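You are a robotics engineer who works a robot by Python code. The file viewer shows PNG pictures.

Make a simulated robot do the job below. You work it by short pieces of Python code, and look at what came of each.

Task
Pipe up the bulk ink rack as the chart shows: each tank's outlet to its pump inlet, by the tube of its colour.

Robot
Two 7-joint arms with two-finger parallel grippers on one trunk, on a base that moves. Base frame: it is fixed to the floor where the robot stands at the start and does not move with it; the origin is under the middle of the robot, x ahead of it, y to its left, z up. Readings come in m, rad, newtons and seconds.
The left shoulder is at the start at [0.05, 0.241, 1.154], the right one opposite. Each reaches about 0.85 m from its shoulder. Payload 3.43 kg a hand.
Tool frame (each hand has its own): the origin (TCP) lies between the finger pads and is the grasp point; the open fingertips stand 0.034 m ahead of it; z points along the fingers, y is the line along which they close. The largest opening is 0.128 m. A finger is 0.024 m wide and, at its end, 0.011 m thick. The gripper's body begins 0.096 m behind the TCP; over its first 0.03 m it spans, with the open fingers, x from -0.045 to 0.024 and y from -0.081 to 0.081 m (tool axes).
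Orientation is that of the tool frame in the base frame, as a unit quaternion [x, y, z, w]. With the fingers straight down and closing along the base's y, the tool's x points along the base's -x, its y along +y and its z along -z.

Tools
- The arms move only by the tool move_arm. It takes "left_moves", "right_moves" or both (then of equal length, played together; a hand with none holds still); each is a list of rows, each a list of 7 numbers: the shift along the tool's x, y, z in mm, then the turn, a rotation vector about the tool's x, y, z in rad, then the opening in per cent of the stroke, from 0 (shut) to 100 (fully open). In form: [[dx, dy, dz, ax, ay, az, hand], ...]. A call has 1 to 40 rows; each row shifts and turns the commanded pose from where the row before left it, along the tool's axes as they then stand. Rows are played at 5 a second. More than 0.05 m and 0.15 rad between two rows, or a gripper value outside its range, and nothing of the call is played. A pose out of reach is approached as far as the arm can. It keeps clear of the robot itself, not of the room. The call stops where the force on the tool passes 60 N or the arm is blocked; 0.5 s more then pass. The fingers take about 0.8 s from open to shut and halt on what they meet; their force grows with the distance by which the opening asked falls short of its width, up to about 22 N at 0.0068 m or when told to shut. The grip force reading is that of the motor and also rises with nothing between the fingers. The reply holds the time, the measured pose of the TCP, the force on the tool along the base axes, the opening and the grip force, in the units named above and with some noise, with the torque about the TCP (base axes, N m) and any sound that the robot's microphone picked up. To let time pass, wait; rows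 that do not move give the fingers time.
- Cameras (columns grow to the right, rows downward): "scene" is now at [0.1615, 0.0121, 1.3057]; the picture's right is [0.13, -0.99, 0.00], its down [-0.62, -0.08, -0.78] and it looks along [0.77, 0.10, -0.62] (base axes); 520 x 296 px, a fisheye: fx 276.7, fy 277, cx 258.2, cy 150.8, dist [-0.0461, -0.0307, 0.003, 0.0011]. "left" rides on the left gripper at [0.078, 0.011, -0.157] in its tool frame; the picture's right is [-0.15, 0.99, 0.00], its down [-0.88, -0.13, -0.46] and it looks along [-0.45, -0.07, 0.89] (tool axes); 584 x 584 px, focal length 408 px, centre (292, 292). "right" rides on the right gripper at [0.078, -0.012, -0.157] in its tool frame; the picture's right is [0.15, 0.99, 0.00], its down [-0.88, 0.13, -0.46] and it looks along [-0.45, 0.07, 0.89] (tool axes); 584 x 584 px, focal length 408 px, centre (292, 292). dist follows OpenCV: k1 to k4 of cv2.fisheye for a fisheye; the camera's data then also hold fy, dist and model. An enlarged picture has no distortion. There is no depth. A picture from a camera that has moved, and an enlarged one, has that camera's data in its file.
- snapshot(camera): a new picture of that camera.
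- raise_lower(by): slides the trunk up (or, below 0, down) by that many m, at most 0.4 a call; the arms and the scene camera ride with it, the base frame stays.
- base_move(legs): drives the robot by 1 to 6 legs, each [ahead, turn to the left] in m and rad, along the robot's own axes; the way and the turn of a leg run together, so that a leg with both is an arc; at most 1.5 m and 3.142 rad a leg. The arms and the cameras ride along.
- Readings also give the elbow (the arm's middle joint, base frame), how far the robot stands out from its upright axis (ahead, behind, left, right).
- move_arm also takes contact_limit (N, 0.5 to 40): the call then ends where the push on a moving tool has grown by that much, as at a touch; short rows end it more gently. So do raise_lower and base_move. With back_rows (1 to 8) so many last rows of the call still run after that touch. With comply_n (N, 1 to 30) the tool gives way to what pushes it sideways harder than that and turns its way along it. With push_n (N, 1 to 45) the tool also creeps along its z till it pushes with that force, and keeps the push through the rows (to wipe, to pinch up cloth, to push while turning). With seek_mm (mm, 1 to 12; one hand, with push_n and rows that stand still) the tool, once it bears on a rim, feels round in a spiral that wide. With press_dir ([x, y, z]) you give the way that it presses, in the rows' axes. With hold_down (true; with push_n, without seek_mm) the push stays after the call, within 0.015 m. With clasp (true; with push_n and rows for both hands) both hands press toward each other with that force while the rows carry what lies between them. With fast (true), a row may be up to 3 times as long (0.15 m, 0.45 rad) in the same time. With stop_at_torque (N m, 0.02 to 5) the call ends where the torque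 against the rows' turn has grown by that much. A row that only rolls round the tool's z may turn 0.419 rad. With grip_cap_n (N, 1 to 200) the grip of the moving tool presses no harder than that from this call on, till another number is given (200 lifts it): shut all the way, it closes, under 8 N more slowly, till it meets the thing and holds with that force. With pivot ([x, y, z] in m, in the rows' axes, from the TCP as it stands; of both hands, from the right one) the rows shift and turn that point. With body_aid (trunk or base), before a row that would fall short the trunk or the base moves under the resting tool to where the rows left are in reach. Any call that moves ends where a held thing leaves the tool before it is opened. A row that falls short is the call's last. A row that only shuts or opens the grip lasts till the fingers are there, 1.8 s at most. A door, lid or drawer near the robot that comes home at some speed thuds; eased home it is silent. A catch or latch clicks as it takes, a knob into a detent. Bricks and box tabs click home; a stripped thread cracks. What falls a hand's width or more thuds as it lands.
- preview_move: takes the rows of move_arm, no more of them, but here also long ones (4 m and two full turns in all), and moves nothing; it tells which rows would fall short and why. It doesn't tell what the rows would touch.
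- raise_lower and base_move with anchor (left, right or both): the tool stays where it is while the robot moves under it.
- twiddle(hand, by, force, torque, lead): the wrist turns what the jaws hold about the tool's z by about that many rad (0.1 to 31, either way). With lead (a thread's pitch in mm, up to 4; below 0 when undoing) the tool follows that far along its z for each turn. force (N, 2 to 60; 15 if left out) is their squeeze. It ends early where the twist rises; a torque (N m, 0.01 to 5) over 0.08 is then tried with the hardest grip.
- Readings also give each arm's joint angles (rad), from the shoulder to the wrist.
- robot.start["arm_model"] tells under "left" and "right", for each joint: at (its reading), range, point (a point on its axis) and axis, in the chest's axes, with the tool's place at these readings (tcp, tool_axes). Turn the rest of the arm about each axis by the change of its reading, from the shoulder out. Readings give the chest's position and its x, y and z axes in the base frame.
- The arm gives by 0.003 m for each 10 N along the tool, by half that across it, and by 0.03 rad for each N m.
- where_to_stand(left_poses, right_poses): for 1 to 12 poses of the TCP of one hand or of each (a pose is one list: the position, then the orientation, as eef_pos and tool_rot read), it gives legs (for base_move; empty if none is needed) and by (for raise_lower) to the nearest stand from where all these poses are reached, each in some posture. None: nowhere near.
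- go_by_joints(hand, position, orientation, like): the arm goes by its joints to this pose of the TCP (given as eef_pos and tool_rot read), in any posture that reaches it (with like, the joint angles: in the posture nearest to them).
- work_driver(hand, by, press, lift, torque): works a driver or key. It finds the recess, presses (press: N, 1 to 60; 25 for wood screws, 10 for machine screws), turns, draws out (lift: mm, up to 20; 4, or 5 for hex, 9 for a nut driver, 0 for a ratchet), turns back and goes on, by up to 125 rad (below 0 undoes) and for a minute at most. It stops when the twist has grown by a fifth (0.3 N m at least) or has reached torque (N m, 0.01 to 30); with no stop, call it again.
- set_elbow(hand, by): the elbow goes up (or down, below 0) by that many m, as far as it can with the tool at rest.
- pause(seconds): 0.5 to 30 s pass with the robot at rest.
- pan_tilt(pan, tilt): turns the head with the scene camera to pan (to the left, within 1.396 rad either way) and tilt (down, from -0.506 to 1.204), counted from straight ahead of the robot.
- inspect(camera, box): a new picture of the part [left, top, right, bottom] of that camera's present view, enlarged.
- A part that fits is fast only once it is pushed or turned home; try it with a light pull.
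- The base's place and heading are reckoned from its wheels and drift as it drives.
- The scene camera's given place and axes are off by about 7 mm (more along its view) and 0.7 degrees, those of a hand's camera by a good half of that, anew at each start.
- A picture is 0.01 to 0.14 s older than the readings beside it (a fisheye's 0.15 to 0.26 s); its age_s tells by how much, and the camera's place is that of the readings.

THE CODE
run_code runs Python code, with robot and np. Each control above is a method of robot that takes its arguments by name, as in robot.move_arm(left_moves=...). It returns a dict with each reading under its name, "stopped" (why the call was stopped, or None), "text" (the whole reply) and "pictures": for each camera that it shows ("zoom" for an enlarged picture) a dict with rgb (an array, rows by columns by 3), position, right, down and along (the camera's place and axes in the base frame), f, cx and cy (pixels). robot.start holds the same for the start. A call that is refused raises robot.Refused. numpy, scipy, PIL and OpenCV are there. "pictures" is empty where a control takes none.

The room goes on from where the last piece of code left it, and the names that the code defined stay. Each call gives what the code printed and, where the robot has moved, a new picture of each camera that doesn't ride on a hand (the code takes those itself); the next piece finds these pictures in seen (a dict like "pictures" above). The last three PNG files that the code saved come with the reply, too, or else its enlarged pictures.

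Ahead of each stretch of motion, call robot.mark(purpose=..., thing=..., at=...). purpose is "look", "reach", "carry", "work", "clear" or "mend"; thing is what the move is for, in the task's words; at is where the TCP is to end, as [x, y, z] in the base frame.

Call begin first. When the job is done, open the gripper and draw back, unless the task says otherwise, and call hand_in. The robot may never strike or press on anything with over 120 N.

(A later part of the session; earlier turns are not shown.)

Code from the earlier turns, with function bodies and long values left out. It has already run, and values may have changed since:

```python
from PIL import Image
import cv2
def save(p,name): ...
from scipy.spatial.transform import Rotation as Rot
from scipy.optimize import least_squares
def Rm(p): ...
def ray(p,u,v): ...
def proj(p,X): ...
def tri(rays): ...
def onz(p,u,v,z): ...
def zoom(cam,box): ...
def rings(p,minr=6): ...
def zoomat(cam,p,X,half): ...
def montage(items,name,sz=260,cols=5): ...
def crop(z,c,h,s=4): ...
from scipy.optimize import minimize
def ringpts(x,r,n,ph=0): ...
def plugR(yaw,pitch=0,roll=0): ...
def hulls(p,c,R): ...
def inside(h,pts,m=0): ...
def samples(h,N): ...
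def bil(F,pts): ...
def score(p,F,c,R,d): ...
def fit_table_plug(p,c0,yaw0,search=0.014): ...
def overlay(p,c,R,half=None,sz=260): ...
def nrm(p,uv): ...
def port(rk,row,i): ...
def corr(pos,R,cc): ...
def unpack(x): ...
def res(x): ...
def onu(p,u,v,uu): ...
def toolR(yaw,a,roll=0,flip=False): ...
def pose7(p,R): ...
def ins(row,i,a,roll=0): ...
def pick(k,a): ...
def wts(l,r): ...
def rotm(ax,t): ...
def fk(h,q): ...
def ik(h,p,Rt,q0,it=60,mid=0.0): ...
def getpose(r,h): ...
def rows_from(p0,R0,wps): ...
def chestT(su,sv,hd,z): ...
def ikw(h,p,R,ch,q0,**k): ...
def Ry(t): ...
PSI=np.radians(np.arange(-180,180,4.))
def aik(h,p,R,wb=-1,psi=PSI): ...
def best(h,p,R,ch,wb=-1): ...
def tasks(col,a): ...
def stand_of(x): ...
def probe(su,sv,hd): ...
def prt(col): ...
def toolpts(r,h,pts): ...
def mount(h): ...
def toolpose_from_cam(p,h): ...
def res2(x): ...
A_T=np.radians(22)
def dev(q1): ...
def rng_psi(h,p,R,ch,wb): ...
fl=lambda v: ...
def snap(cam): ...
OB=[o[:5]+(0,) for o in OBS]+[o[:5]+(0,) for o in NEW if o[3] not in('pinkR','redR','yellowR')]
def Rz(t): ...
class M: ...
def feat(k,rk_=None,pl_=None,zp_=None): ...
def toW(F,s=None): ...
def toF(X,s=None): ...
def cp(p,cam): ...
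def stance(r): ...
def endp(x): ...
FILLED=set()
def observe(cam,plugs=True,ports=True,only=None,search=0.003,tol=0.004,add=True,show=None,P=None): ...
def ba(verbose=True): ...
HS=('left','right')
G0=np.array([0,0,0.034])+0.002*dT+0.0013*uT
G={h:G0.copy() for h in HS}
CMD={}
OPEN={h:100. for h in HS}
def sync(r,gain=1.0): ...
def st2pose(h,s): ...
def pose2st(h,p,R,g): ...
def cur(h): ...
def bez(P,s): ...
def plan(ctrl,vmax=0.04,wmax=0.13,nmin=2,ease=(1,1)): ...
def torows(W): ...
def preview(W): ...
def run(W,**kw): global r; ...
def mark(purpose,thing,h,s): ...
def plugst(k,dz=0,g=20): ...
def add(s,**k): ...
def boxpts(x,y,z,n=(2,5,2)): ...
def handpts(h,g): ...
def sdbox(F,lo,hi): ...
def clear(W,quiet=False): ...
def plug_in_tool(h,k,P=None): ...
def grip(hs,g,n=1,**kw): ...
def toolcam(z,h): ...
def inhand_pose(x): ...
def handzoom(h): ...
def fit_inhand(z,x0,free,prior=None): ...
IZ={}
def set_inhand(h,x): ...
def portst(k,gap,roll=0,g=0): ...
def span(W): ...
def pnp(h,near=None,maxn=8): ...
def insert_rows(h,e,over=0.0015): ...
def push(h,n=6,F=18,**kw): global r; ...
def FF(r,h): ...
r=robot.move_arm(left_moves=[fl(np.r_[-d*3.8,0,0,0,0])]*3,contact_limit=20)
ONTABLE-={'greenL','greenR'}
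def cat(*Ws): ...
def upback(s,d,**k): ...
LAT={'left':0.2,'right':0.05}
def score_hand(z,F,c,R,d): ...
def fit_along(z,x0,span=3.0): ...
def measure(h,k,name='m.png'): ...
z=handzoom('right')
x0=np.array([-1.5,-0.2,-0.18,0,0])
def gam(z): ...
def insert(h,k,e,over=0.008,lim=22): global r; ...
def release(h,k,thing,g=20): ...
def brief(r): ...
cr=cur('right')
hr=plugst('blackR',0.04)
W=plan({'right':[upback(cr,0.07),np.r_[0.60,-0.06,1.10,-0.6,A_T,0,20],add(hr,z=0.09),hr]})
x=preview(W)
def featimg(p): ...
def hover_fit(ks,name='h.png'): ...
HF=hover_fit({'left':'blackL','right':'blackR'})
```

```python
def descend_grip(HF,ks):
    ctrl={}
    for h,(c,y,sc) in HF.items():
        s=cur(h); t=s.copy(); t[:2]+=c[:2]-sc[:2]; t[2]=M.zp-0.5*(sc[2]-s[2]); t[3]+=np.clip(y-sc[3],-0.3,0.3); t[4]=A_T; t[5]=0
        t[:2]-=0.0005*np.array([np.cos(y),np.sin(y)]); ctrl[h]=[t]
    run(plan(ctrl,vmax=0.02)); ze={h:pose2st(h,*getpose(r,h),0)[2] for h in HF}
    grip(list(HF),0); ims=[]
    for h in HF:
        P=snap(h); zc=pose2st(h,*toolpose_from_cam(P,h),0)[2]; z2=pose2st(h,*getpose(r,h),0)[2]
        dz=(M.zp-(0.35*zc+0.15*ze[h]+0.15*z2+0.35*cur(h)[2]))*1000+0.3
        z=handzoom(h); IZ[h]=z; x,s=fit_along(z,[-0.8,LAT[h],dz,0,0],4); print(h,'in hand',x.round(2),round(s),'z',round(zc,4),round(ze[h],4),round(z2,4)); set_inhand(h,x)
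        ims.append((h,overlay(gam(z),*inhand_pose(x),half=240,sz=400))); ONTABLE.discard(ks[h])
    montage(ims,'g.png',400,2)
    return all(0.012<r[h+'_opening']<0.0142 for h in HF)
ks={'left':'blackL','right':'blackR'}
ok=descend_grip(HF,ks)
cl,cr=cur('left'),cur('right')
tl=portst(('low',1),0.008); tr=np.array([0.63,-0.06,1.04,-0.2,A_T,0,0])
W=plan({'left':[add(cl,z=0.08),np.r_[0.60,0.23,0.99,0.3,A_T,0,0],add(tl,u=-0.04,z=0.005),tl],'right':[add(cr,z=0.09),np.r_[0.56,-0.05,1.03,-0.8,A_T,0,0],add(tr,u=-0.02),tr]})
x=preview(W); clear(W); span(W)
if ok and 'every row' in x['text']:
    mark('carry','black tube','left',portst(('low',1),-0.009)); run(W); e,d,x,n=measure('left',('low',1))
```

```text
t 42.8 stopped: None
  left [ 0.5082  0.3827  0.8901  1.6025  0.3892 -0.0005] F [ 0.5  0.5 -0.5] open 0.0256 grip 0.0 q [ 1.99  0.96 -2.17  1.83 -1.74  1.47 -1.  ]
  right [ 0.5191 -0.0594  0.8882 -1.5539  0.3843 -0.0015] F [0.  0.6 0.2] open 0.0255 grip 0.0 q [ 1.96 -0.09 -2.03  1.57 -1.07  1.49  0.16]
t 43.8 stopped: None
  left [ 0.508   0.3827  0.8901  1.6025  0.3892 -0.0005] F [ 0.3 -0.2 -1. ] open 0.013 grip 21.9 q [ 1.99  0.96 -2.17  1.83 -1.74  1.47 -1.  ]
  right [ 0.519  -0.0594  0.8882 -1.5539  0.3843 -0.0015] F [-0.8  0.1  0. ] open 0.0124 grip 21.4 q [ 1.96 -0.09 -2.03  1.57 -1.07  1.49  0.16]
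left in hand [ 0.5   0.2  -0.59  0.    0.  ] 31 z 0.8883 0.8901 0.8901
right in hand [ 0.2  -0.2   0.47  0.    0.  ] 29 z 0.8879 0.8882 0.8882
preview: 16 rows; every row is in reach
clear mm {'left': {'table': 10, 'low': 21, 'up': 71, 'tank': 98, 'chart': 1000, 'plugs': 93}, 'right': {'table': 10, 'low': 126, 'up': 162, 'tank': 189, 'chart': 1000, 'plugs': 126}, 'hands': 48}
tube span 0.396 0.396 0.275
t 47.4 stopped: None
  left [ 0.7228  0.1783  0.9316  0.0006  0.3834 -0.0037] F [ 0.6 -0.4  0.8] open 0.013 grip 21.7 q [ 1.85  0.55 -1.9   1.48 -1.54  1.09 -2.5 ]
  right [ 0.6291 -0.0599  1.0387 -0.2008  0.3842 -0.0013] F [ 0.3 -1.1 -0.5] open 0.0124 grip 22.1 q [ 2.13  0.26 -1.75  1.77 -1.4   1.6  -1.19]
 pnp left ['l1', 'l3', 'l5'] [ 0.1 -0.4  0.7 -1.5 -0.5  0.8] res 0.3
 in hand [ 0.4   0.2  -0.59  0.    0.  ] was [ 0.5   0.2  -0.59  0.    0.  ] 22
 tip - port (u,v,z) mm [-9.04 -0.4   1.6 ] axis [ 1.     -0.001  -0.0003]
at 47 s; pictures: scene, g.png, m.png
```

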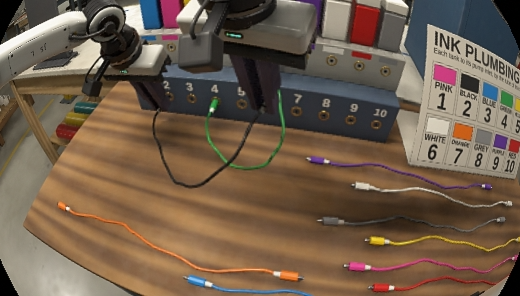

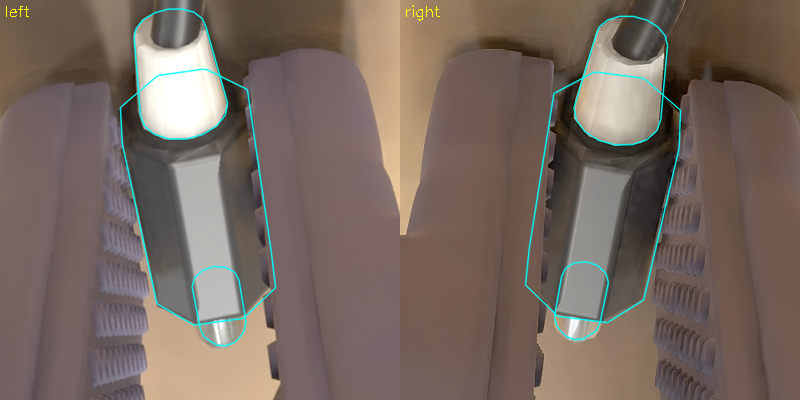

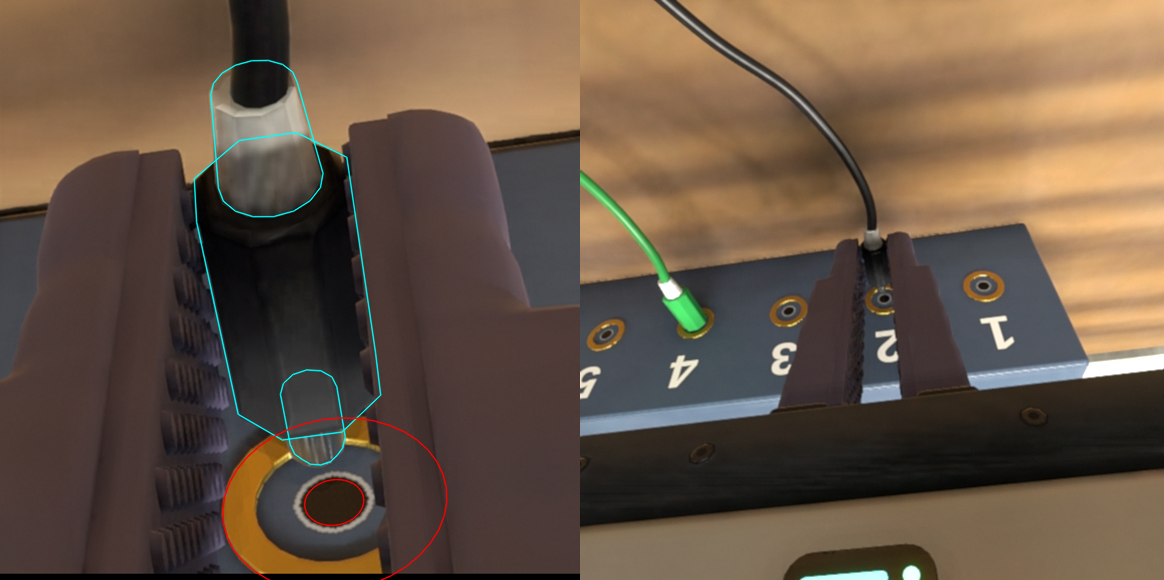

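```python
mark('work','black tube into pump inlet 2','left',portst(('low',1),-0.009))
ok=insert('left',('low',1),e)
e,d,x,n=measure('left',('low',1),'m0.png')
```

```text
t 49.0 stopped: None
  left [ 0.7409  0.1791  0.9288  0.0003  0.359  -0.0035] F [-16.5  -0.7   2.8] open 0.013 grip 22.2 q [ 1.81  0.48 -1.88  1.34 -1.5   1.12 -2.58]
  right [ 0.6258 -0.0597  1.041  -0.2028  0.3885 -0.0009] F [ 0.7  0.1 -1.4] open 0.0124 grip 21.8 q [ 2.13  0.26 -1.75  1.77 -1.4   1.6  -1.19]
  >> heard: snap
 force (rack axes) [-16.5  -0.7   2.8] lag mm [7.6 0.2 0.5] snap
 pnp left ['l1', 'l3'] [ 0.4 -1.3  1.2 -0.3 -0.7  1.6] res 0.1
 in hand [ 2.9   0.2  -0.59  0.    0.  ] was [ 0.5   0.2  -0.59  0.    0.  ] 21
 tip - port (u,v,z) mm [11.79  0.14 -1.33] axis [ 0.9997  0.0013 -0.0246]
at 49 s; pictures: scene, m0.png
```

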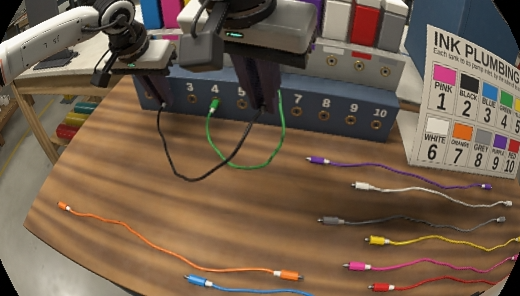

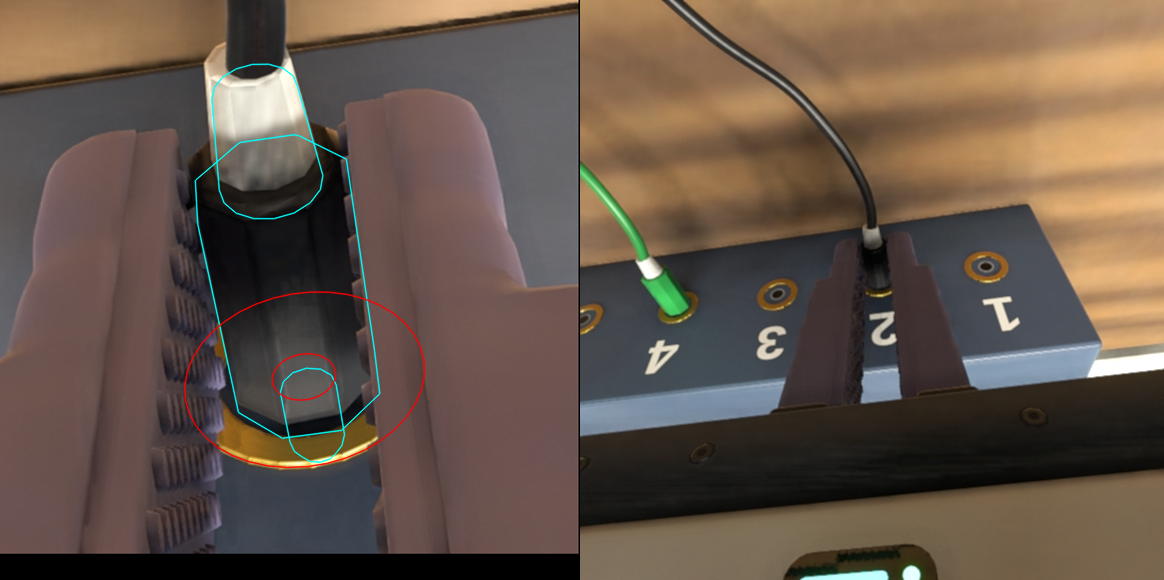

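```python
def chst(x,y,z,yaw,g=20,tilt=A_T,st=None):
    st=stance(r) if st is None else st; p=st[:2]+Rz(st[3])[:2,:2]@[x,y]; return np.r_[p,z,yaw+st[3],tilt,0,g]
def go(ctrl,purpose,thing,h,at=None,minc=None,**kw):
    W=plan(ctrl,**kw); x=preview(W); c=clear(W)
    if 'every row' not in x['text']: raise RuntimeError('out of reach')
    if c['hands']<15 or any(v<-1 for hh in W for v in c[hh].values()): raise RuntimeError('too close')
    mark(purpose,thing,h,ctrl[h][-1] if at is None else at); return run(W)
release('left',('low',1),'black tube')
cl,cr=cur('left'),cur('right'); tr=portst(('up',3),0.008); wl=chst(0.42,0.28,1.06,0.6)
go({'left':[upback(cl,0.09),add(wl,u=0.06,z=0.0,yaw=-0.4),wl],'right':[cr,add(tr,u=-0.08,v=-0.01,z=0.01),add(tr,u=-0.04),tr]},'carry','black tube','right',portst(('up',3),-0.009))
e,d,x,n=measure('right',('up',3))
```

```text
t 49.9 stopped: None
  left [ 0.7389  0.1795  0.9297  0.0029  0.3836 -0.0021] F [0.  0.  0.1] open 0.0259 grip 0.1 q [ 1.82  0.5  -1.89  1.39 -1.53  1.1  -2.54]
  right [ 0.6279 -0.0592  1.0407 -0.2028  0.3842 -0.0009] F [-0.7  0.1 -0.1] open 0.0124 grip 22.2 q [ 2.13  0.26 -1.75  1.77 -1.4   1.6  -1.19]
preview: 11 rows; every row is in reach
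clear mm {'left': {'table': 52, 'low': 9, 'up': 59, 'tank': 86, 'chart': 1000, 'plugs': 6}, 'right': {'table': 143, 'low': 40, 'up': 21, 'tank': 48, 'chart': 1000, 'plugs': 86}, 'hands': 15}
t 52.5 stopped: None
  left [ 0.4882  0.2538  1.0603  0.8975  0.387  -0.0031] F [-0.2  0.2  0.2] open 0.0259 grip 0.0 q [ 2.38  0.97 -1.94  2.16 -1.41  1.65 -1.45]
  right [ 0.7721  0.0687  1.0308 -0.0009  0.3879 -0.0018] F [ 0.8  0.1 -0.3] open 0.0124 grip 21.7 q [ 1.91 -0.16 -1.78  0.76 -1.52  1.5  -1.93]
 pnp right ['u5', 'u3', 'u2', 'l3', 'l5', 'l6', 'u1', 'l1'] [ 0.2  0.6  0.9 -1.2  0.7 -0.8] res 0.4
 in hand [ 0.1  -0.2   0.47  0.    0.  ] was [ 0.2  -0.2   0.47  0.    0.  ] 23
 tip - port (u,v,z) mm [-8.97  1.13  1.36] axis [ 1.0001 -0.      0.0031]
at 53 s; pictures: scene, m.png
```

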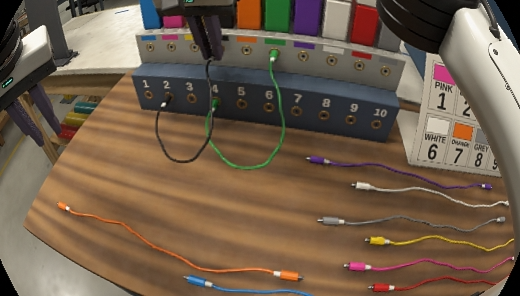

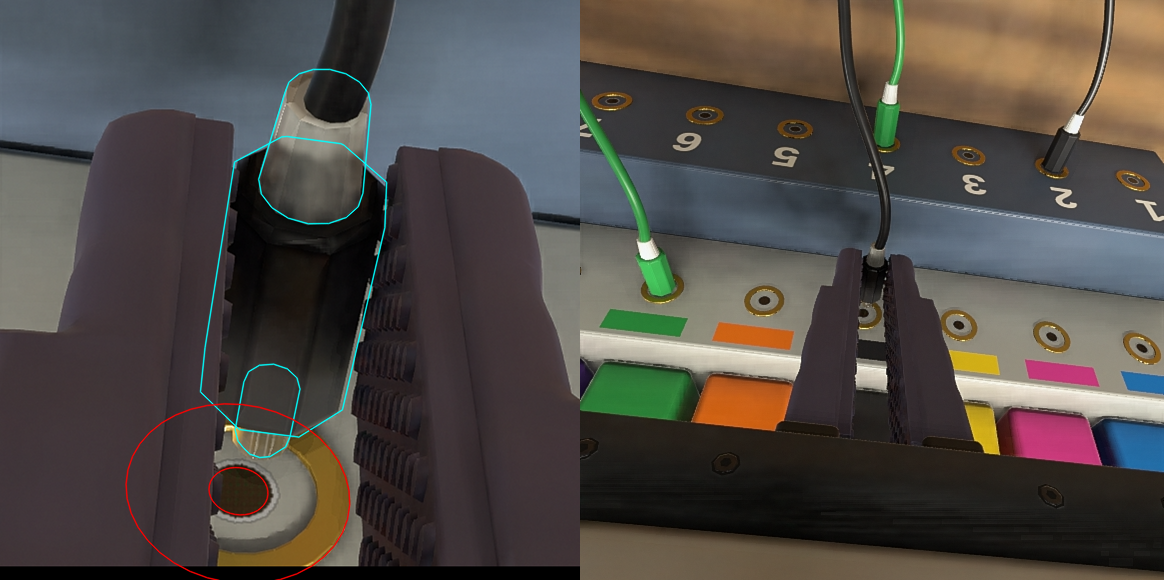

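```python
def insert(h,k,e,thing,over=0.0075,lim=22):
    global r
    s=cur(h); s1=add(s,u=max(0,-e[0]-0.003),v=-e[1],z=-e[2]); D=-e[0]+0.009+over-(s1[0]-s[0])
    n=int(np.ceil(D/0.0045)); sts=[s1]+[add(s1,u=D*(i+1)/n) for i in range(n)]
    W={h:[(*st2pose(h,t),0) for t in sts]}
    x=robot.preview_move(**torows(W))
    if 'every row' not in x['text']: raise RuntimeError(x['text'])
    mark('work',thing,h,portst(k,-0.009))
    r=robot.move_arm(**torows(W),contact_limit=lim); CMD[h]=W[h][-1][:2]; brief(r)
    lag=(toF(CMD[h][0])-toF(r[h+'_eef_pos']))*1000; print(' lag mm',lag.round(1),'snap' if 'snap' in r['text'] else 'NO SNAP')
    if r['stopped']: sync(r)
    return 'snap' in r['text'] and not r['stopped']
ok=insert('right',('up',3),e-[0,0.0002,0],'black tube into the black tank outlet')
e,d,x,n=measure('right',('up',3),'m0.png')
```

```text
t 54.1 stopped: None
  left [ 0.4881  0.2535  1.0605  0.8944  0.3859 -0.0043] F [ 0.7 -0.6  0. ] open 0.0259 grip 0.0 q [ 2.38  0.97 -1.94  2.16 -1.41  1.65 -1.45]
  right [ 0.7882  0.067   1.0302 -0.0012  0.3674 -0.0019] F [-12.8  -1.9   0.8] open 0.0124 grip 22.3 q [ 1.88 -0.22 -1.78  0.57 -1.51  1.51 -2.06]
  >> heard: snap
 lag mm [ 9.6 -0.2 -0.8] snap
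 pnp right ['u5', 'u3', 'u2', 'l3', 'l5', 'l6', 'l1', 'l7'] [-0.  -0.7  0.4 -0.6  0.7  0.8] res 0.7
 in hand [ 3.   -0.2   0.47  0.    0.  ] was [ 0.2  -0.2   0.47  0.    0.  ] 17
 tip - port (u,v,z) mm [11.18  0.01 -0.37] axis [ 0.9999  0.001  -0.0165]
at 54 s; pictures: scene, m0.png
```

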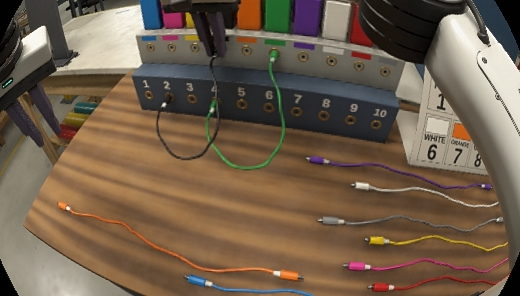

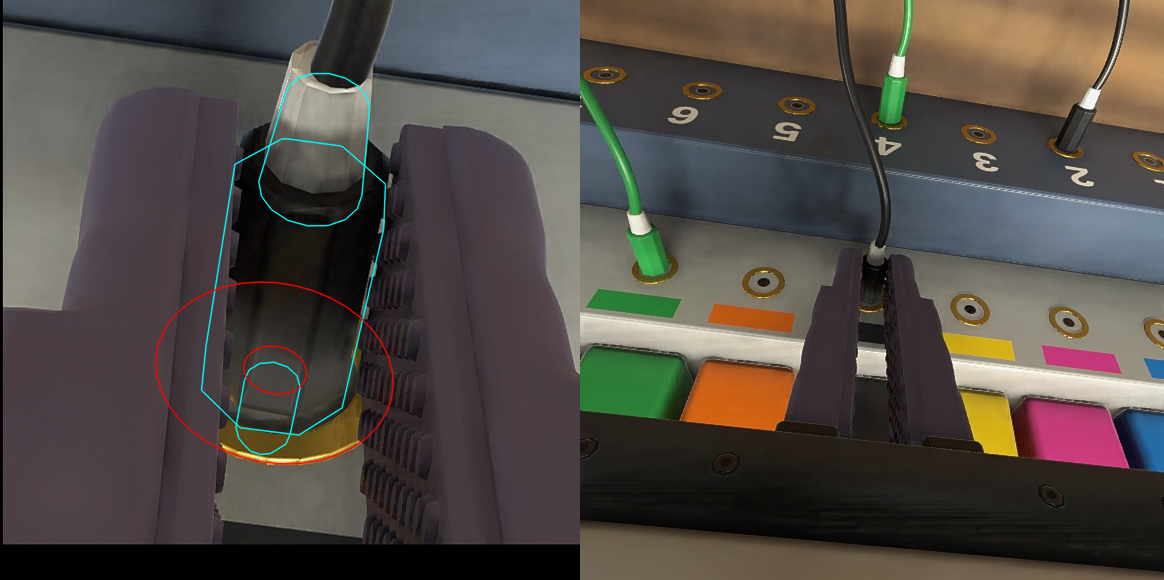

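```python
def margin(h,s,st):
    Rc=Rz(st[3]); R=toolR(*s[3:6]); p=s[:3]-R@G[h]
    o=aik(h,Rc.T@(p-st[:3]),Rc.T@R,1)
    if o is None: return 'out'
    q,el,mg,D=o; m=np.where((PSI>1.2)&(PSI<2.4),mg,-9); i=m.argmax(); return 'D %.3f m %.2f psi %.1f'%(D,m[i],PSI[i])
st=stance(r); print(st)
for hd in(-0.15,-0.25,-0.35):
    s_=np.r_[st[:3],hd]; print(hd,margin('left',plugst('pinkL'),s_),'|',margin('right',plugst('pinkR'),s_))
for hd in(0.4,0.45):
    s_=np.r_[st[:3],hd]; print(hd,margin('left',portst(('low',0),-0.017),s_),'|',[margin('right',portst(('up',1),-0.017,ro),s_) for ro in(0.3,0.4,0.5)])
release('right',('up',3),'black tube')
cl,cr=cur('left'),cur('right'); wr=chst(0.46,-0.22,1.10,-0.6); wl=chst(0.37,0.18,1.06,1.1)
go({'left':[cl,wl,wl],'right':[upback(cr,0.09),add(wr,u=0.02,v=0.08,yaw=0.2),wr]},'reach','pink tube','right')
def base(legs,purpose,thing,at):
    global r
    robot.mark(purpose=purpose,thing=thing,at=fl(at)); r=robot.base_move(legs=[fl(l) for l in legs]); M.st.append(M.st[M.s].copy()); M.s=len(M.st)-1; sync(r); brief(r); print('stance',stance(r))
base([[0,-0.27-stance(r)[3]]],'reach','pink tube',toW(feat('pinkR'))+[0,0,0.03])
```

```text
[ 0.171  -0.1402  1.1556  0.3011]
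-0.15 D 0.478 m 0.16 psi 1.7 | D 0.343 m 0.37 psi 1.7
-0.25 D 0.459 m 0.26 psi 1.8 | D 0.364 m 0.43 psi 1.7
-0.35 D 0.440 m 0.35 psi 1.9 | D 0.386 m 0.49 psi 1.8
0.4 D 0.539 m 0.20 psi 1.7 | ['D 0.601 m 0.19 psi 1.7', 'D 0.583 m 0.34 psi 1.7', 'D 0.565 m 0.45 psi 1.7']
0.45 D 0.552 m 0.15 psi 1.7 | ['D 0.590 m 0.32 psi 1.7', 'D 0.571 m 0.44 psi 1.7', 'D 0.553 m 0.54 psi 1.6']
t 55.2 stopped: None
  left [ 0.488   0.2539  1.061   0.8967  0.385  -0.0019] F [ 1.1 -0.4  0.4] open 0.0259 grip 0.0 q [ 2.38  0.97 -1.94  2.16 -1.41  1.65 -1.45]
  right [ 0.7902  0.066   1.0294 -0.0002  0.384   0.0025] F [ 0.2  1.2 -0.4] open 0.0253 grip 0.1 q [ 1.88 -0.2  -1.78  0.64 -1.52  1.49 -2.02]
preview: 11 rows; every row is in reach
clear mm {'left': {'table': 172, 'low': 253, 'up': 285, 'tank': 280, 'chart': 1000, 'plugs': 245}, 'right': {'table': 150, 'low': 47, 'up': 7, 'tank': 34, 'chart': 1000, 'plugs': 4}, 'hands': 97}
t 57.8 stopped: None
  left [0.4712 0.1436 1.0604 1.3996 0.377  0.0034] F [-0.8  0.1  0.2] open 0.0259 grip 0.1 q [ 2.38  0.52 -1.88  2.05 -1.13  1.69 -0.68]
  right [ 0.6759 -0.2121  1.0997 -0.2986  0.3893 -0.0003] F [0.1 0.2 0.3] open 0.0253 grip 0.0 q [ 2.27  0.71 -1.77  1.9  -1.38  1.73 -1.42]
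t 60.0 stopped: None
  left [ 0.5767 -0.062   1.0604  0.8341  0.3775  0.0051] F [ 0.5  0.  -0.2] open 0.0259 grip 0.1 q [ 2.38  0.52 -1.88  2.05 -1.13  1.69 -0.68]
  right [ 0.5594 -0.4712  1.1    -0.8646  0.3858 -0.0028] F [-0.9 -0.1 -0.3] open 0.0253 grip 0.0 q [ 2.27  0.7  -1.77  1.9  -1.38  1.73 -1.42]
stance [ 0.171  -0.1389  1.1551 -0.2639]
at 60 s; pictures: scene
```

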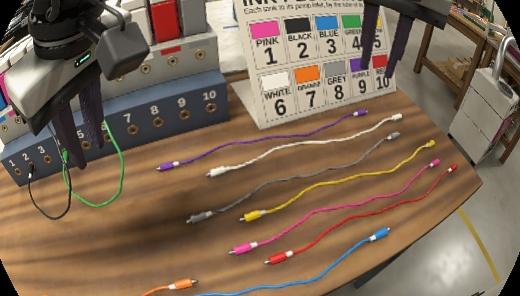

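```python
def localise(cams=('scene','left','right'),search=0.004):
    n0=len(OB)
    for i,c in enumerate(cams):
        observe(c,search=search if i==0 else 0.002,tol=0.012 if i==0 else 0.005,only=[k for k in ONTABLE if not k.startswith('black')])
        if i==0: st_fit(OB[n0:])
    ba(); print('stance',stance(r))
def st_fit(obs):
    def rs_(t):
        out=[]
        for cam,pos,R,k,uv,_ in obs:
            p2,R2=corr(pos,R,M.cc[cam]); c=R2@(feat(k)@Rz(t[2]).T+np.r_[t[:2],0]-p2); out+=list((c[:2]/c[2]-uv)/0.001)
        return np.r_[out,(t-M.st[M.s])/0.05]
    M.st[M.s]=least_squares(rs_,M.st[M.s],x_scale=0.001,loss='soft_l1').x; print('st',M.st[M.s])
localise()
```

```text
('low', 3) [-10.9   4.1]; ('low', 5) [-9.4  2.7]; ('low', 7) [-8.5  1.7]; ('low', 8) [-8.2  1.1]; ('low', 9) [-8.   0.6]; ('low', 10) [-8.   0.2]; ('up', 8) [-8.9  0.8]; ('up', 9) [-8.7  0.4]; ('up', 10) [-8.7  0.1]; orangeR [-0.6  3.8] 0.008 67 ; blueR [3.6 3.7] 0.01 69 ; purpleL [-0.6  6.9] 0.015 68 ; purpleR [5.  7.4] 0.015 55 ; whiteL [0.7 6.1] 0.009 46 ; whiteR [6.3 7.1] 0.016 39 ; greyL [0.  5.1] 0.006 51 ; greyR [5.6 6.2] 0.018 34 ; yellowL [1.1 4.7] 0.008 55 ; yellowR [7.  5.6] 0.034 39 ; pinkL [0.8 4. ] 0.01 66 ; pinkR [6.3 5.2] 0.022 44 ; redL [1.2 3.7] 0.018 71 ; redR [ 0.4 -2. ] -0.019 18 X; 
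st [0.0049 0.0021 0.189 ]
('low', 3) [ 0.8 -1.9]; ('low', 7) [ 0.6 -2. ]; ('low', 8) [ 0.5 -2. ]; ('up', 7) [ 0.5 -1.7]; purpleL [-2.4 -0.7] 0.002 82 ; 
purpleR [-2.   0.5] 0.003 65 ; whiteR [-2.  1.] 0.003 42 ; greyR [-1.8  0.9] 0.003 37 ; yellowR [-1.7  1.5] 0.014 53 ; pinkR [-1.4  1.5] 0.005 58 ; redR [-1.   1.7] -0.019 67 ; 
cc mm/mrad [[ 6.1  7.4  7.9  6.6  4.3 -2. ]
 [-1.6  1.3 -0.5  5.5 -0.8  1.3]
 [-0.4 -7.4 -2.2  0.4 -2.2  2.7]] rk [ 0.7535 -0.0166  0.9308  0.056   0.05    1.0308] zp 0.8878 fg [0.0118 0.0651 0.0338] st [0.0039 0.0017 0.189 ] rms 0.29 view noise [0.2  0.33 0.36 0.66 0.54 0.67] []
stance [ 0.1716 -0.1389  1.1551 -0.2768]
at 60 s; pictures: 551_zoom.png, 552_zoom.png, 553_zoom.png
```

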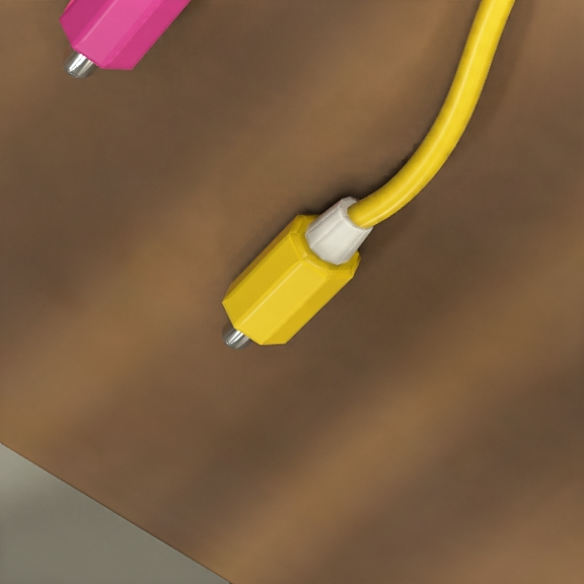

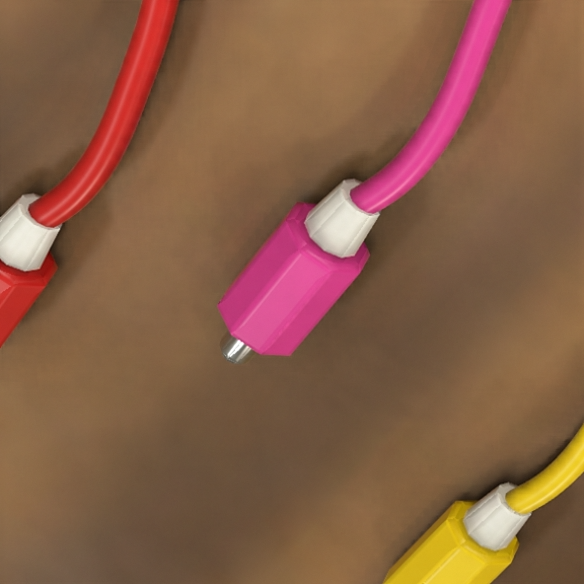

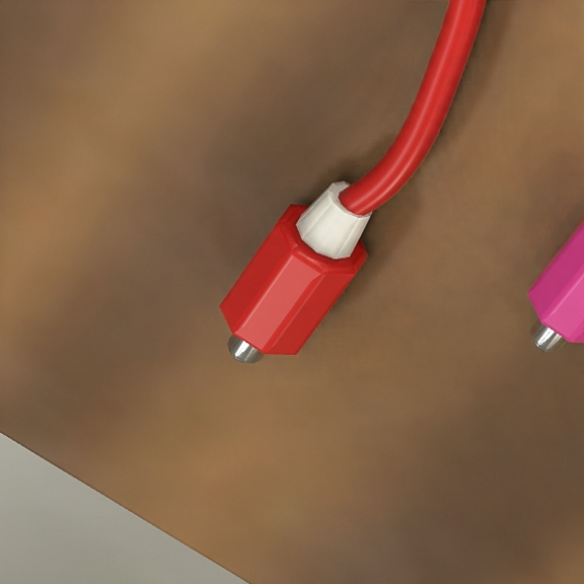

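```python
cl,cr=cur('left'),cur('right'); hl,hr=plugst('pinkL',0.04,18),plugst('pinkR',0.04,18)
go({'left':[add(hl,z=0.11,v=0.03,yaw=-0.2),add(hl,z=0.04),hl],'right':[add(hr,z=0.13,v=0.02,yaw=0.2),add(hr,z=0.05),hr]},'reach','pink tube','right',plugst('pinkR'))
ks={'left':'pinkL','right':'pinkR'}; HF=hover_fit(ks)
def footprint(HF,name='f.png'):
    ims=[]
    for h,(c,y,sc) in HF.items():
        z=zoom(h,[192,120,392,320]); zc=cp(z,h); im=np.asarray(z['rgb']).astype(np.uint8).copy(); o=0.064*OPEN[h]/100
        for sg in(-1,1):
            q=np.array([[-0.015,sg*o,0],[0.010,sg*o,0],[0.010,sg*(o+.011),0],[-0.015,sg*(o+.011),0]])@Rz(y).T+c-[0,0,0.003]
            cv2.polylines(im,[np.round(proj(zc,toW(q))).astype(np.int32)],True,(0,255,255),1,cv2.LINE_AA)
        ims.append((h,im))
    montage(ims,name,500,2)
footprint(HF)
```

```text
preview: 10 rows; every row is in reach
clear mm {'left': {'table': 41, 'low': 175, 'up': 206, 'tank': 201, 'chart': 224, 'plugs': 175}, 'right': {'table': 41, 'low': 269, 'up': 282, 'tank': 256, 'chart': 206, 'plugs': 417}, 'hands': 88}
t 62.5 stopped: None
  left [ 0.4701 -0.2326  0.9287  1.5705  0.3859 -0.0022] F [ 0.3 -0.2  0.1] open 0.0237 grip 0.0 q [ 2.15 -0.21 -2.02  1.59 -0.86  1.45  0.18]
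  right [ 0.4678 -0.6813  0.9283 -1.5745  0.3848  0.0029] F [ 0.8  0.4 -0.4] open 0.0234 grip 0.1 q [ 2.07  1.2  -2.09  1.98 -1.78  1.63 -1.11]
left pinkL plug-model mm [0.5 0.4 0. ] 0.002 score 61 cam-cmd [ 0.9  0.9  1.1 -3.6  0.8  0. ]
right pinkR plug-model mm [-1.  -0.2  0. ] 0.008 score 62 cam-cmd [-2.2 -2.8 -0.5  0.5  0.3  2.6]
at 62 s; pictures: scene, h.png, f.png
```

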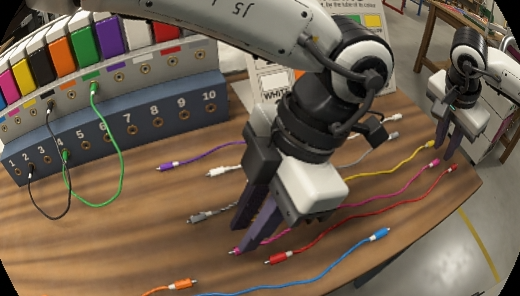

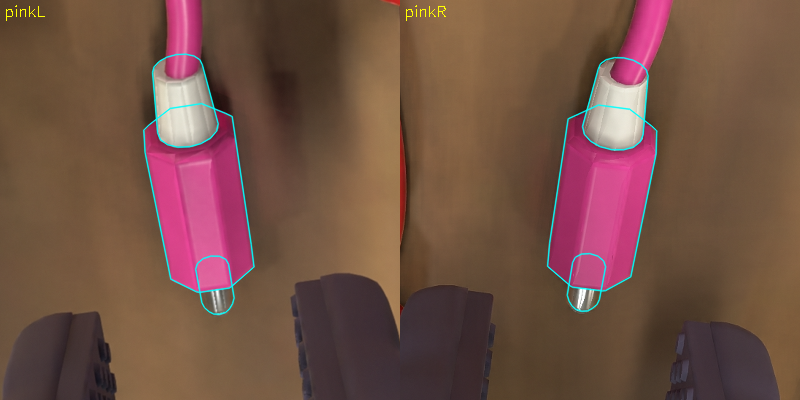

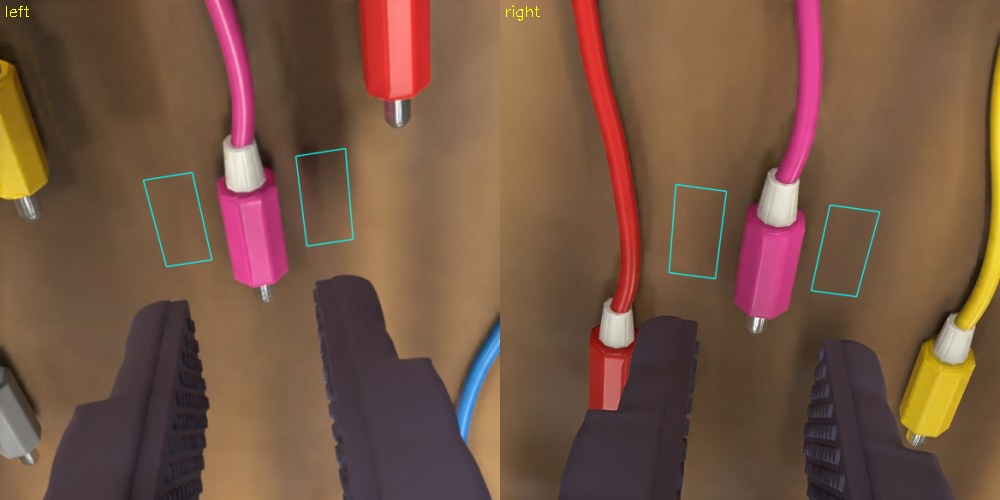

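```python
ok=descend_grip(HF,ks)
assert ok
cl,cr=cur('left'),cur('right'); wl=chst(0.44,0.13,1.08,0.35,0); wr=chst(0.42,-0.17,1.09,-0.35,0)
ctrl={'left':[add(cl,z=0.16),add((cl+wl)/2,z=0.11),wl],'right':[add(cr,z=0.16),add((cr+wr)/2,z=0.11),wr]}
span(plan(ctrl)); go(ctrl,'carry','pink tube','left')
```

```text
t 63.8 stopped: None
  left [ 0.4683 -0.2352  0.8864  1.5779  0.383  -0.0005] F [-0.7  0.  -0.2] open 0.0237 grip 0.1 q [ 2.03 -0.23 -2.05  1.59 -0.95  1.41  0.24]
  right [ 0.4693 -0.6759  0.8893 -1.5687  0.3862  0.0031] F [ 0.9 -0.7  0.8] open 0.0234 grip 0.2 q [ 1.98  1.18 -2.12  1.99 -1.84  1.54 -1.05]
t 64.6 stopped: None
  left [ 0.4688 -0.234   0.8869  1.5779  0.383  -0.0005] F [-0.3  0.2  0.6] open 0.0127 grip 21.6 q [ 2.04 -0.22 -2.05  1.6  -0.95  1.41  0.24]
  right [ 0.4693 -0.6758  0.8892 -1.5687  0.3862  0.0031] F [-0.1 -0.6  0.2] open 0.0129 grip 22.2 q [ 1.98  1.18 -2.12  1.99 -1.84  1.54 -1.05]
left in hand [-1.    0.2   0.92  0.    0.  ] 33 z 0.8879 0.8864 0.8869
right in hand [ 2.9  -0.2  -0.54  0.    0.  ] 35 z 0.8881 0.8893 0.8892
tube span 0.397 0.397 0.285
preview: 16 rows; every row is in reach
clear mm {'left': {'table': 9, 'low': 147, 'up': 162, 'tank': 188, 'chart': 209, 'plugs': 152}, 'right': {'table': 11, 'low': 261, 'up': 284, 'tank': 266, 'chart': 198, 'plugs': 394}, 'hands': 49}
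t 68.1 stopped: None
  left [ 0.6311 -0.1364  1.0796  0.0762  0.3834 -0.0024] F [-0.8  0.5 -0.4] open 0.0127 grip 22.1 q [ 2.2   0.55 -1.68  1.96 -1.37  1.64 -1.42]
  right [ 0.5296 -0.419   1.0894 -0.6285  0.3876 -0.    ] F [-0.3  0.2 -0.2] open 0.0129 grip 22.0 q [ 2.26  0.69 -1.68  2.07 -1.33  1.67 -1.45]
at 68 s; pictures: scene, g.png
```

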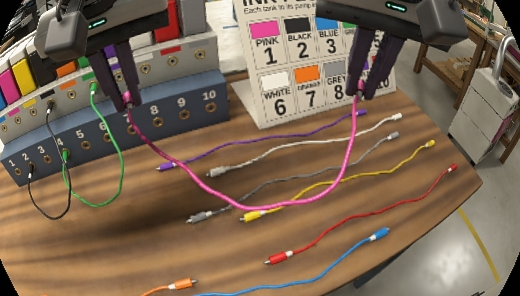

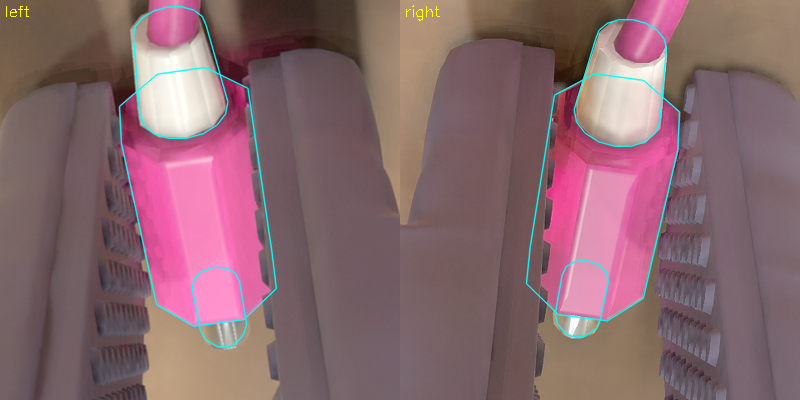

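```python
base([[0,(0.42-stance(r)[3])/1.0]],'carry','pink tube',st2pose('left',portst(('low',0),-0.009))[0])
M.st[M.s]=M.st[1].copy()
localise()
save(snap('left'),'a.png'); save(snap('right'),'b.png')
```

```text
t 70.5 stopped: None
  left [0.5235 0.1548 1.0794 0.769  0.3871 0.0031] F [-0.4 -0.3  0.4] open 0.0127 grip 22.1 q [ 2.2   0.55 -1.68  1.96 -1.37  1.64 -1.41]
  right [ 0.627  -0.1264  1.0887  0.0671  0.388   0.0028] F [-0.8  0.1 -0.2] open 0.0129 grip 22.1 q [ 2.26  0.7  -1.68  2.07 -1.33  1.66 -1.46]
stance [ 0.1725 -0.1401  1.1531  0.4133]
('low', 1) [-1.4 -0.1]; ('low', 3) [-1.2 -0.2]; ('low', 5) [-1.  -0.4]; ('low', 6) [-0.9 -0.4]; ('low', 7) [-0.8 -0.5]; ('low', 9) [-0.8 -0.6]; ('low', 10) [-0.8 -0.7]; ('up', 1) [-1.4 -0.3]; ('up', 2) [-1.2 -0.3]; ('up', 3) [-1.2 -0.3]; ('up', 5) [-1.  -0.4]; ('up', 9) [-0.9 -0.6]; ('up', 10) [-1.  -0.8]; orangeL [-0.9  0.5] -0.027 33 ; orangeR [0.2 0. ] -0.001 70 ; blueL [-0.1  0.1] -0.003 69 ; purpleL [0.2 0.7] 0.001 56 ; purpleR [1.1 0.9] -0.002 81 ; whiteL [0.4 0.6] -0.002 51 ; greyL [0.4 0.4] -0.001 47 ; yellowL [0.5 0.3] 0.0 61 ; 
st [0.006  0.0032 0.1788]
('low', 3) [ 1.9 -0.8]; ('up', 2) [ 2.1 -0.8]; ('up', 3) [ 2.1 -0.7]; orangeL [-1.7 -0.5] -0.02 48 ; 
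('low', 3) [ 2.5 -0.5]; ('low', 5) [ 2.3 -0.4]; ('low', 8) [ 1.9 -0.2]; ('low', 9) [ 1.8 -0.2]; ('low', 10) [ 1.8 -0.1]; ('up', 2) [ 2.7 -0.2]; ('up', 3) [ 2.5 -0.2]; ('up', 5) [ 2.2 -0.2]; ('up', 9) [ 1.9 -0. ]; ('up', 10) [ 1.8 -0. ]; purpleL [-1.   1.5] 0.003 79 ; whiteL [-0.8  1.5] -0.002 51 ; 
cc mm/mrad [[ 5.9  7.5  8.   6.6  4.  -2.4]
 [-1.5  1.3 -0.5  5.3 -1.   1.4]
 [-0.4 -7.4 -2.1  0.4 -2.1  2.6]] rk [ 0.7534 -0.0166  0.9307  0.056   0.05    1.0307] zp 0.8877 fg [0.0118 0.0651 0.0338] st [0.0054 0.0028 0.1809] rms 0.28 view noise [0.25 0.33 0.34 0.63 0.55 0.72] []
stance [ 0.172  -0.1395  1.1531  0.4214]
at 70 s; pictures: scene, a.png, b.png
```

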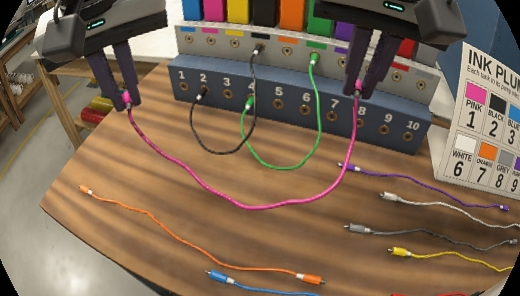

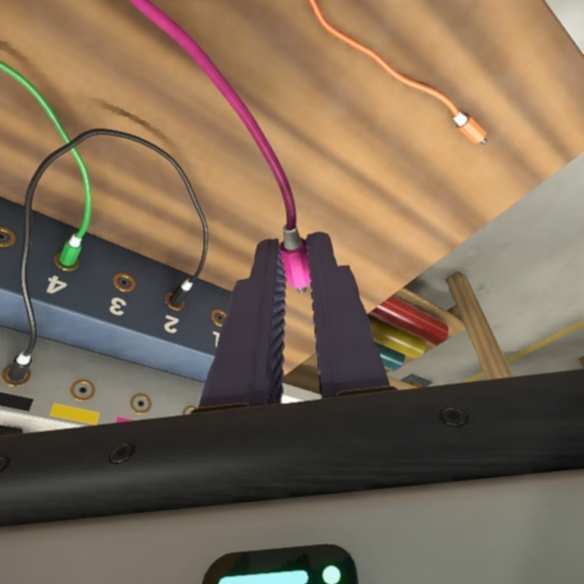

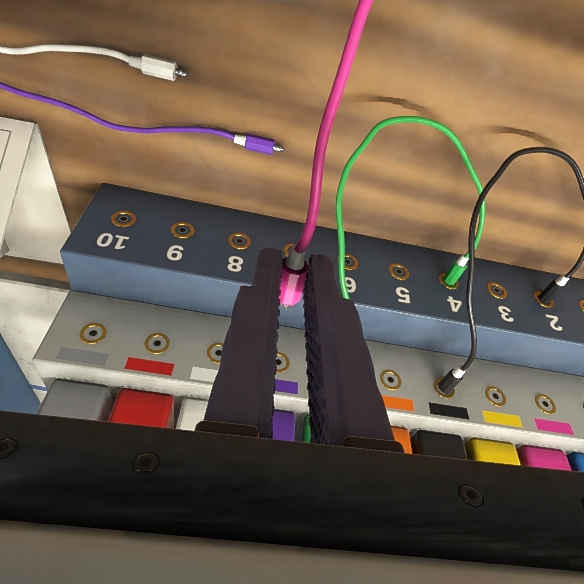

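```python
def plan(ctrl,vmax=0.04,wmax=0.13,nmin=2,ease=(2.0,3.5)):
    C={h:[cur(h)]+[np.array(s,float) for s in c] for h,c in ctrl.items()}; ss=np.linspace(0,1,121); cost=np.full(120,1e-4)
    for h,c in C.items():
        PR=[st2pose(h,bez(c,s)) for s in ss]; p=np.array([x[0] for x in PR]); Rr=Rot.from_matrix(np.array([x[1] for x in PR]))
        cost=np.maximum(cost,np.maximum(np.linalg.norm(np.diff(p,axis=0),axis=1)/vmax,(Rr[:-1].inv()*Rr[1:]).magnitude()/wmax))
    cum=np.r_[0,np.cumsum(cost)]; N=max(nmin,1)
    while True:
        k=np.arange(N)+0.5; w=np.minimum(1,np.minimum(k/ease[0],(N-k)/ease[1]))
        if w.sum()>=cum[-1]: break
        N+=1
    sv=np.interp(np.cumsum(w)/w.sum()*cum[-1],cum,ss)
    return {h:[(*st2pose(h,bez(c,s)),float(np.clip(bez(c,s)[6],0,100))) for s in sv] for h,c in C.items()}
cl,cr=cur('left'),cur('right'); tl=portst(('low',0),0.008); tr=np.array([0.61,-0.02,1.06,-0.1,A_T,0.1,0])
ctrl={'left':[np.r_[0.58,0.22,1.02,0.3,A_T,0,0],add(tl,u=-0.05,z=0.005),tl],'right':[add(cr,v=0.04),add(tr,v=-0.01),tr]}
span(plan(ctrl)); go(ctrl,'carry','pink tube','left',portst(('low',0),-0.009))
e,d,x,n=measure('left',('low',0))
```

```text
tube span 0.285 0.306 0.306
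preview: 11 rows; every row is in reach
clear mm {'left': {'table': 43, 'low': 20, 'up': 70, 'tank': 97, 'chart': 1000, 'plugs': 37}, 'right': {'table': 173, 'low': 158, 'up': 172, 'tank': 197, 'chart': 1000, 'plugs': 148}, 'hands': 78}
t 73.1 stopped: None
  left [ 0.7237  0.2356  0.9311 -0.0007  0.3841  0.0037] F [-0.4  0.6  0.4] open 0.0127 grip 22.0 q [ 1.72  0.44 -1.74  1.23 -1.56  1.16 -2.75]
  right [ 0.609  -0.0193  1.0594 -0.1     0.3851  0.1005] F [0.1 0.5 0.2] open 0.0129 grip 22.4 q [ 2.19  0.37 -1.71  1.89 -1.39  1.56 -1.12]
 pnp left ['l3'] [-1.  -0.3 -0.1  0.   0.1 -0.7] res 0.0
 in hand [-1.2   0.2   0.92  0.    0.  ] was [-1.    0.2   0.92  0.    0.  ] 28
 tip - port (u,v,z) mm [-9.03  0.93  1.44] axis [ 1.     -0.0017  0.0013]
at 73 s; pictures: scene, m.png
```

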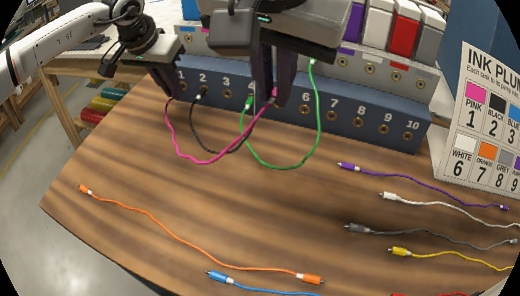

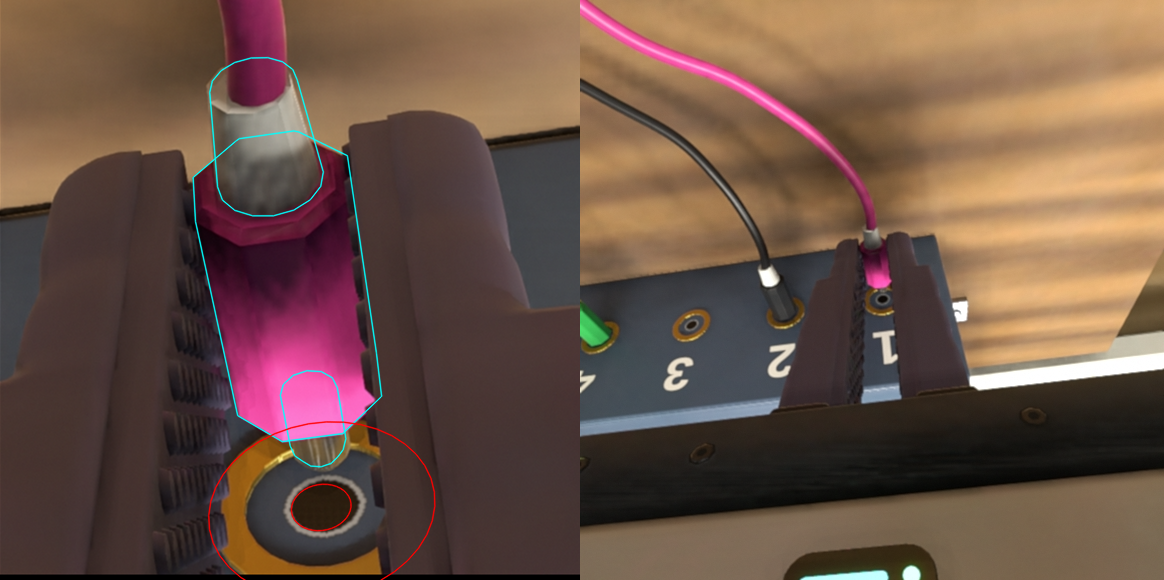

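```python
def goldmap(z):
    im=cv2.GaussianBlur(np.asarray(z['rgb']).astype(np.float32),(0,0),1.0); R_,G_,B_=im[...,0]+2,im[...,1]+2,im[...,2]+2
    sat=(R_-B_)/R_; gr=G_/R_
    return (np.clip((sat-0.30)/0.3,0,1)*np.clip((gr-0.45)/0.1,0,1)*np.clip((1.05-gr)/0.1,0,1)).astype(np.float32)
RIN,ROUT=0.0077,0.0110
def ring_shift(zc,k,rng_=0.005):
    Gm=goldmap(zc); t=np.linspace(0,2*np.pi,72,endpoint=False); cir=lambda rad:proj(zc,toW(feat(k)+np.c_[0*t,rad*np.cos(t),rad*np.sin(t)]))
    c=proj(zc,toW(feat(k))); px=zc['f']/((toW(feat(k))-zc['position'])@zc['along'])
    def mk(d): return [cir(x) for x in(RIN-d,RIN+d,ROUT-d,ROUT+d)]
    def sc(s,C,Gx):
        a,b,c_,d=[bil(Gx,p+s) for p in C]; return np.clip(b-a,0,1)+np.clip(c_-d,0,1)
    C=mk(0.0012); Gb=cv2.GaussianBlur(Gm,(0,0),px*0.0004); g=np.arange(-rng_,rng_+1e-6,0.0007)*px
    s=max(((sc(np.array([x,y]),C,Gb).sum(),x,y) for x in g for y in g))[1:]
    C=mk(0.0003); Gb=cv2.GaussianBlur(Gm,(0,0),px*0.00025)
    o=minimize(lambda s:-sc(s,C,Gb).sum(),s,method='Nelder-Mead',options=dict(initial_simplex=np.array(s)+np.array([[0,0],[1,0],[0,1]])*px*0.0005,xatol=0.1,fatol=0.01))
    v=sc(o.x,mk(0.0007),Gm); return c+o.x,(v>0.7).mean()
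def pnp(h,near=None,maxn=8):
    P=snap(h); Pc=cp(P,h); obs=[]
    ks=[(row,i) for row in('low','up') for i in range(10)]
    if near is not None: ks.sort(key=lambda k:np.linalg.norm(feat(k)-feat(near)))
    for k in ks:
        if len(obs)>=maxn: break
        X=toW(feat(k)); dep=(X-Pc['position'])@Pc['along']
        if dep<0.05: continue
        u,v=proj(Pc,X)
        if not(15<u<570 and 15<v<400): continue
        z=zoomat(h,Pc,X,48); zc=cp(z,h); c=proj(zc,X); rs=[] if k in FILLED else rings(z); got=False
        if rs:
            b=min(rs,key=lambda r:np.linalg.norm(r['ring']-c))
            if np.linalg.norm(b['ring']-c)*dep/z['f']<0.012 and np.linalg.norm(b['ring']-b['hole'])*dep/z['f']<0.0006: obs.append((k,nrm(z,b['hole']),0.0004,'')); got=True
        if not got:
            uv,fr=ring_shift(zc,k)
            if fr>0.3: obs.append((k,nrm(z,uv),0.0009,'~%.1f'%fr))
    p0=toF(Pc['position']); R0_=Rm(Pc)@Rz(M.st[M.s][2])
    F=np.array([feat(o[0]) for o in obs]).reshape(-1,3); UV=np.array([o[1] for o in obs]).reshape(-1,2); SG=np.array([o[2] for o in obs])[:,None]
    def rs_(x):
        C=(F-p0-x[:3])@(R0_@Rot.from_rotvec(x[3:]).as_matrix().T).T
        return np.r_[((C[:,:2]/C[:,2:]-UV)/SG).ravel(),x[:3]/[0.002,0.002,0.0008],x[3:]/[0.002,0.002,0.004]]
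    so=least_squares(rs_,np.zeros(6),x_scale=0.001,loss='soft_l1',f_scale=1.5); x=so.x
    pc=p0+x[:3]; Rc=R0_@Rot.from_rotvec(x[3:]).as_matrix().T
    t,Mm=mount(h); p2,R2=corr(t,Mm,M.cc[h]); Rt=Rc.T@R2; pt=pc-Rt@p2; rr_=rs_(x)[:-6].reshape(-1,2)
    print(' pnp',h,[o[0][0][0]+str(o[0][1]+1)+o[3]+' %.1f'%np.linalg.norm(q) for o,q in zip(obs,rr_)],(x*1000).round(1))
    return pt,Rt,len(obs),P
e,d,x,n=measure('left',('low',0))
```

```text
pnp left ['l1~0.6 0.2', 'l2~0.8 0.8', 'l3 0.4', 'l4~0.6 0.0'] [-0.1 -0.4 -0.4  0.9  0.4 -3.1]
 in hand [-1.2   0.2   0.92  0.    0.  ] was [-1.    0.2   0.92  0.    0.  ] 28
 tip - port (u,v,z) mm [-8.15  0.54  1.09] axis [ 1.     -0.0041  0.001 ]
at 73 s; pictures: m.png
```

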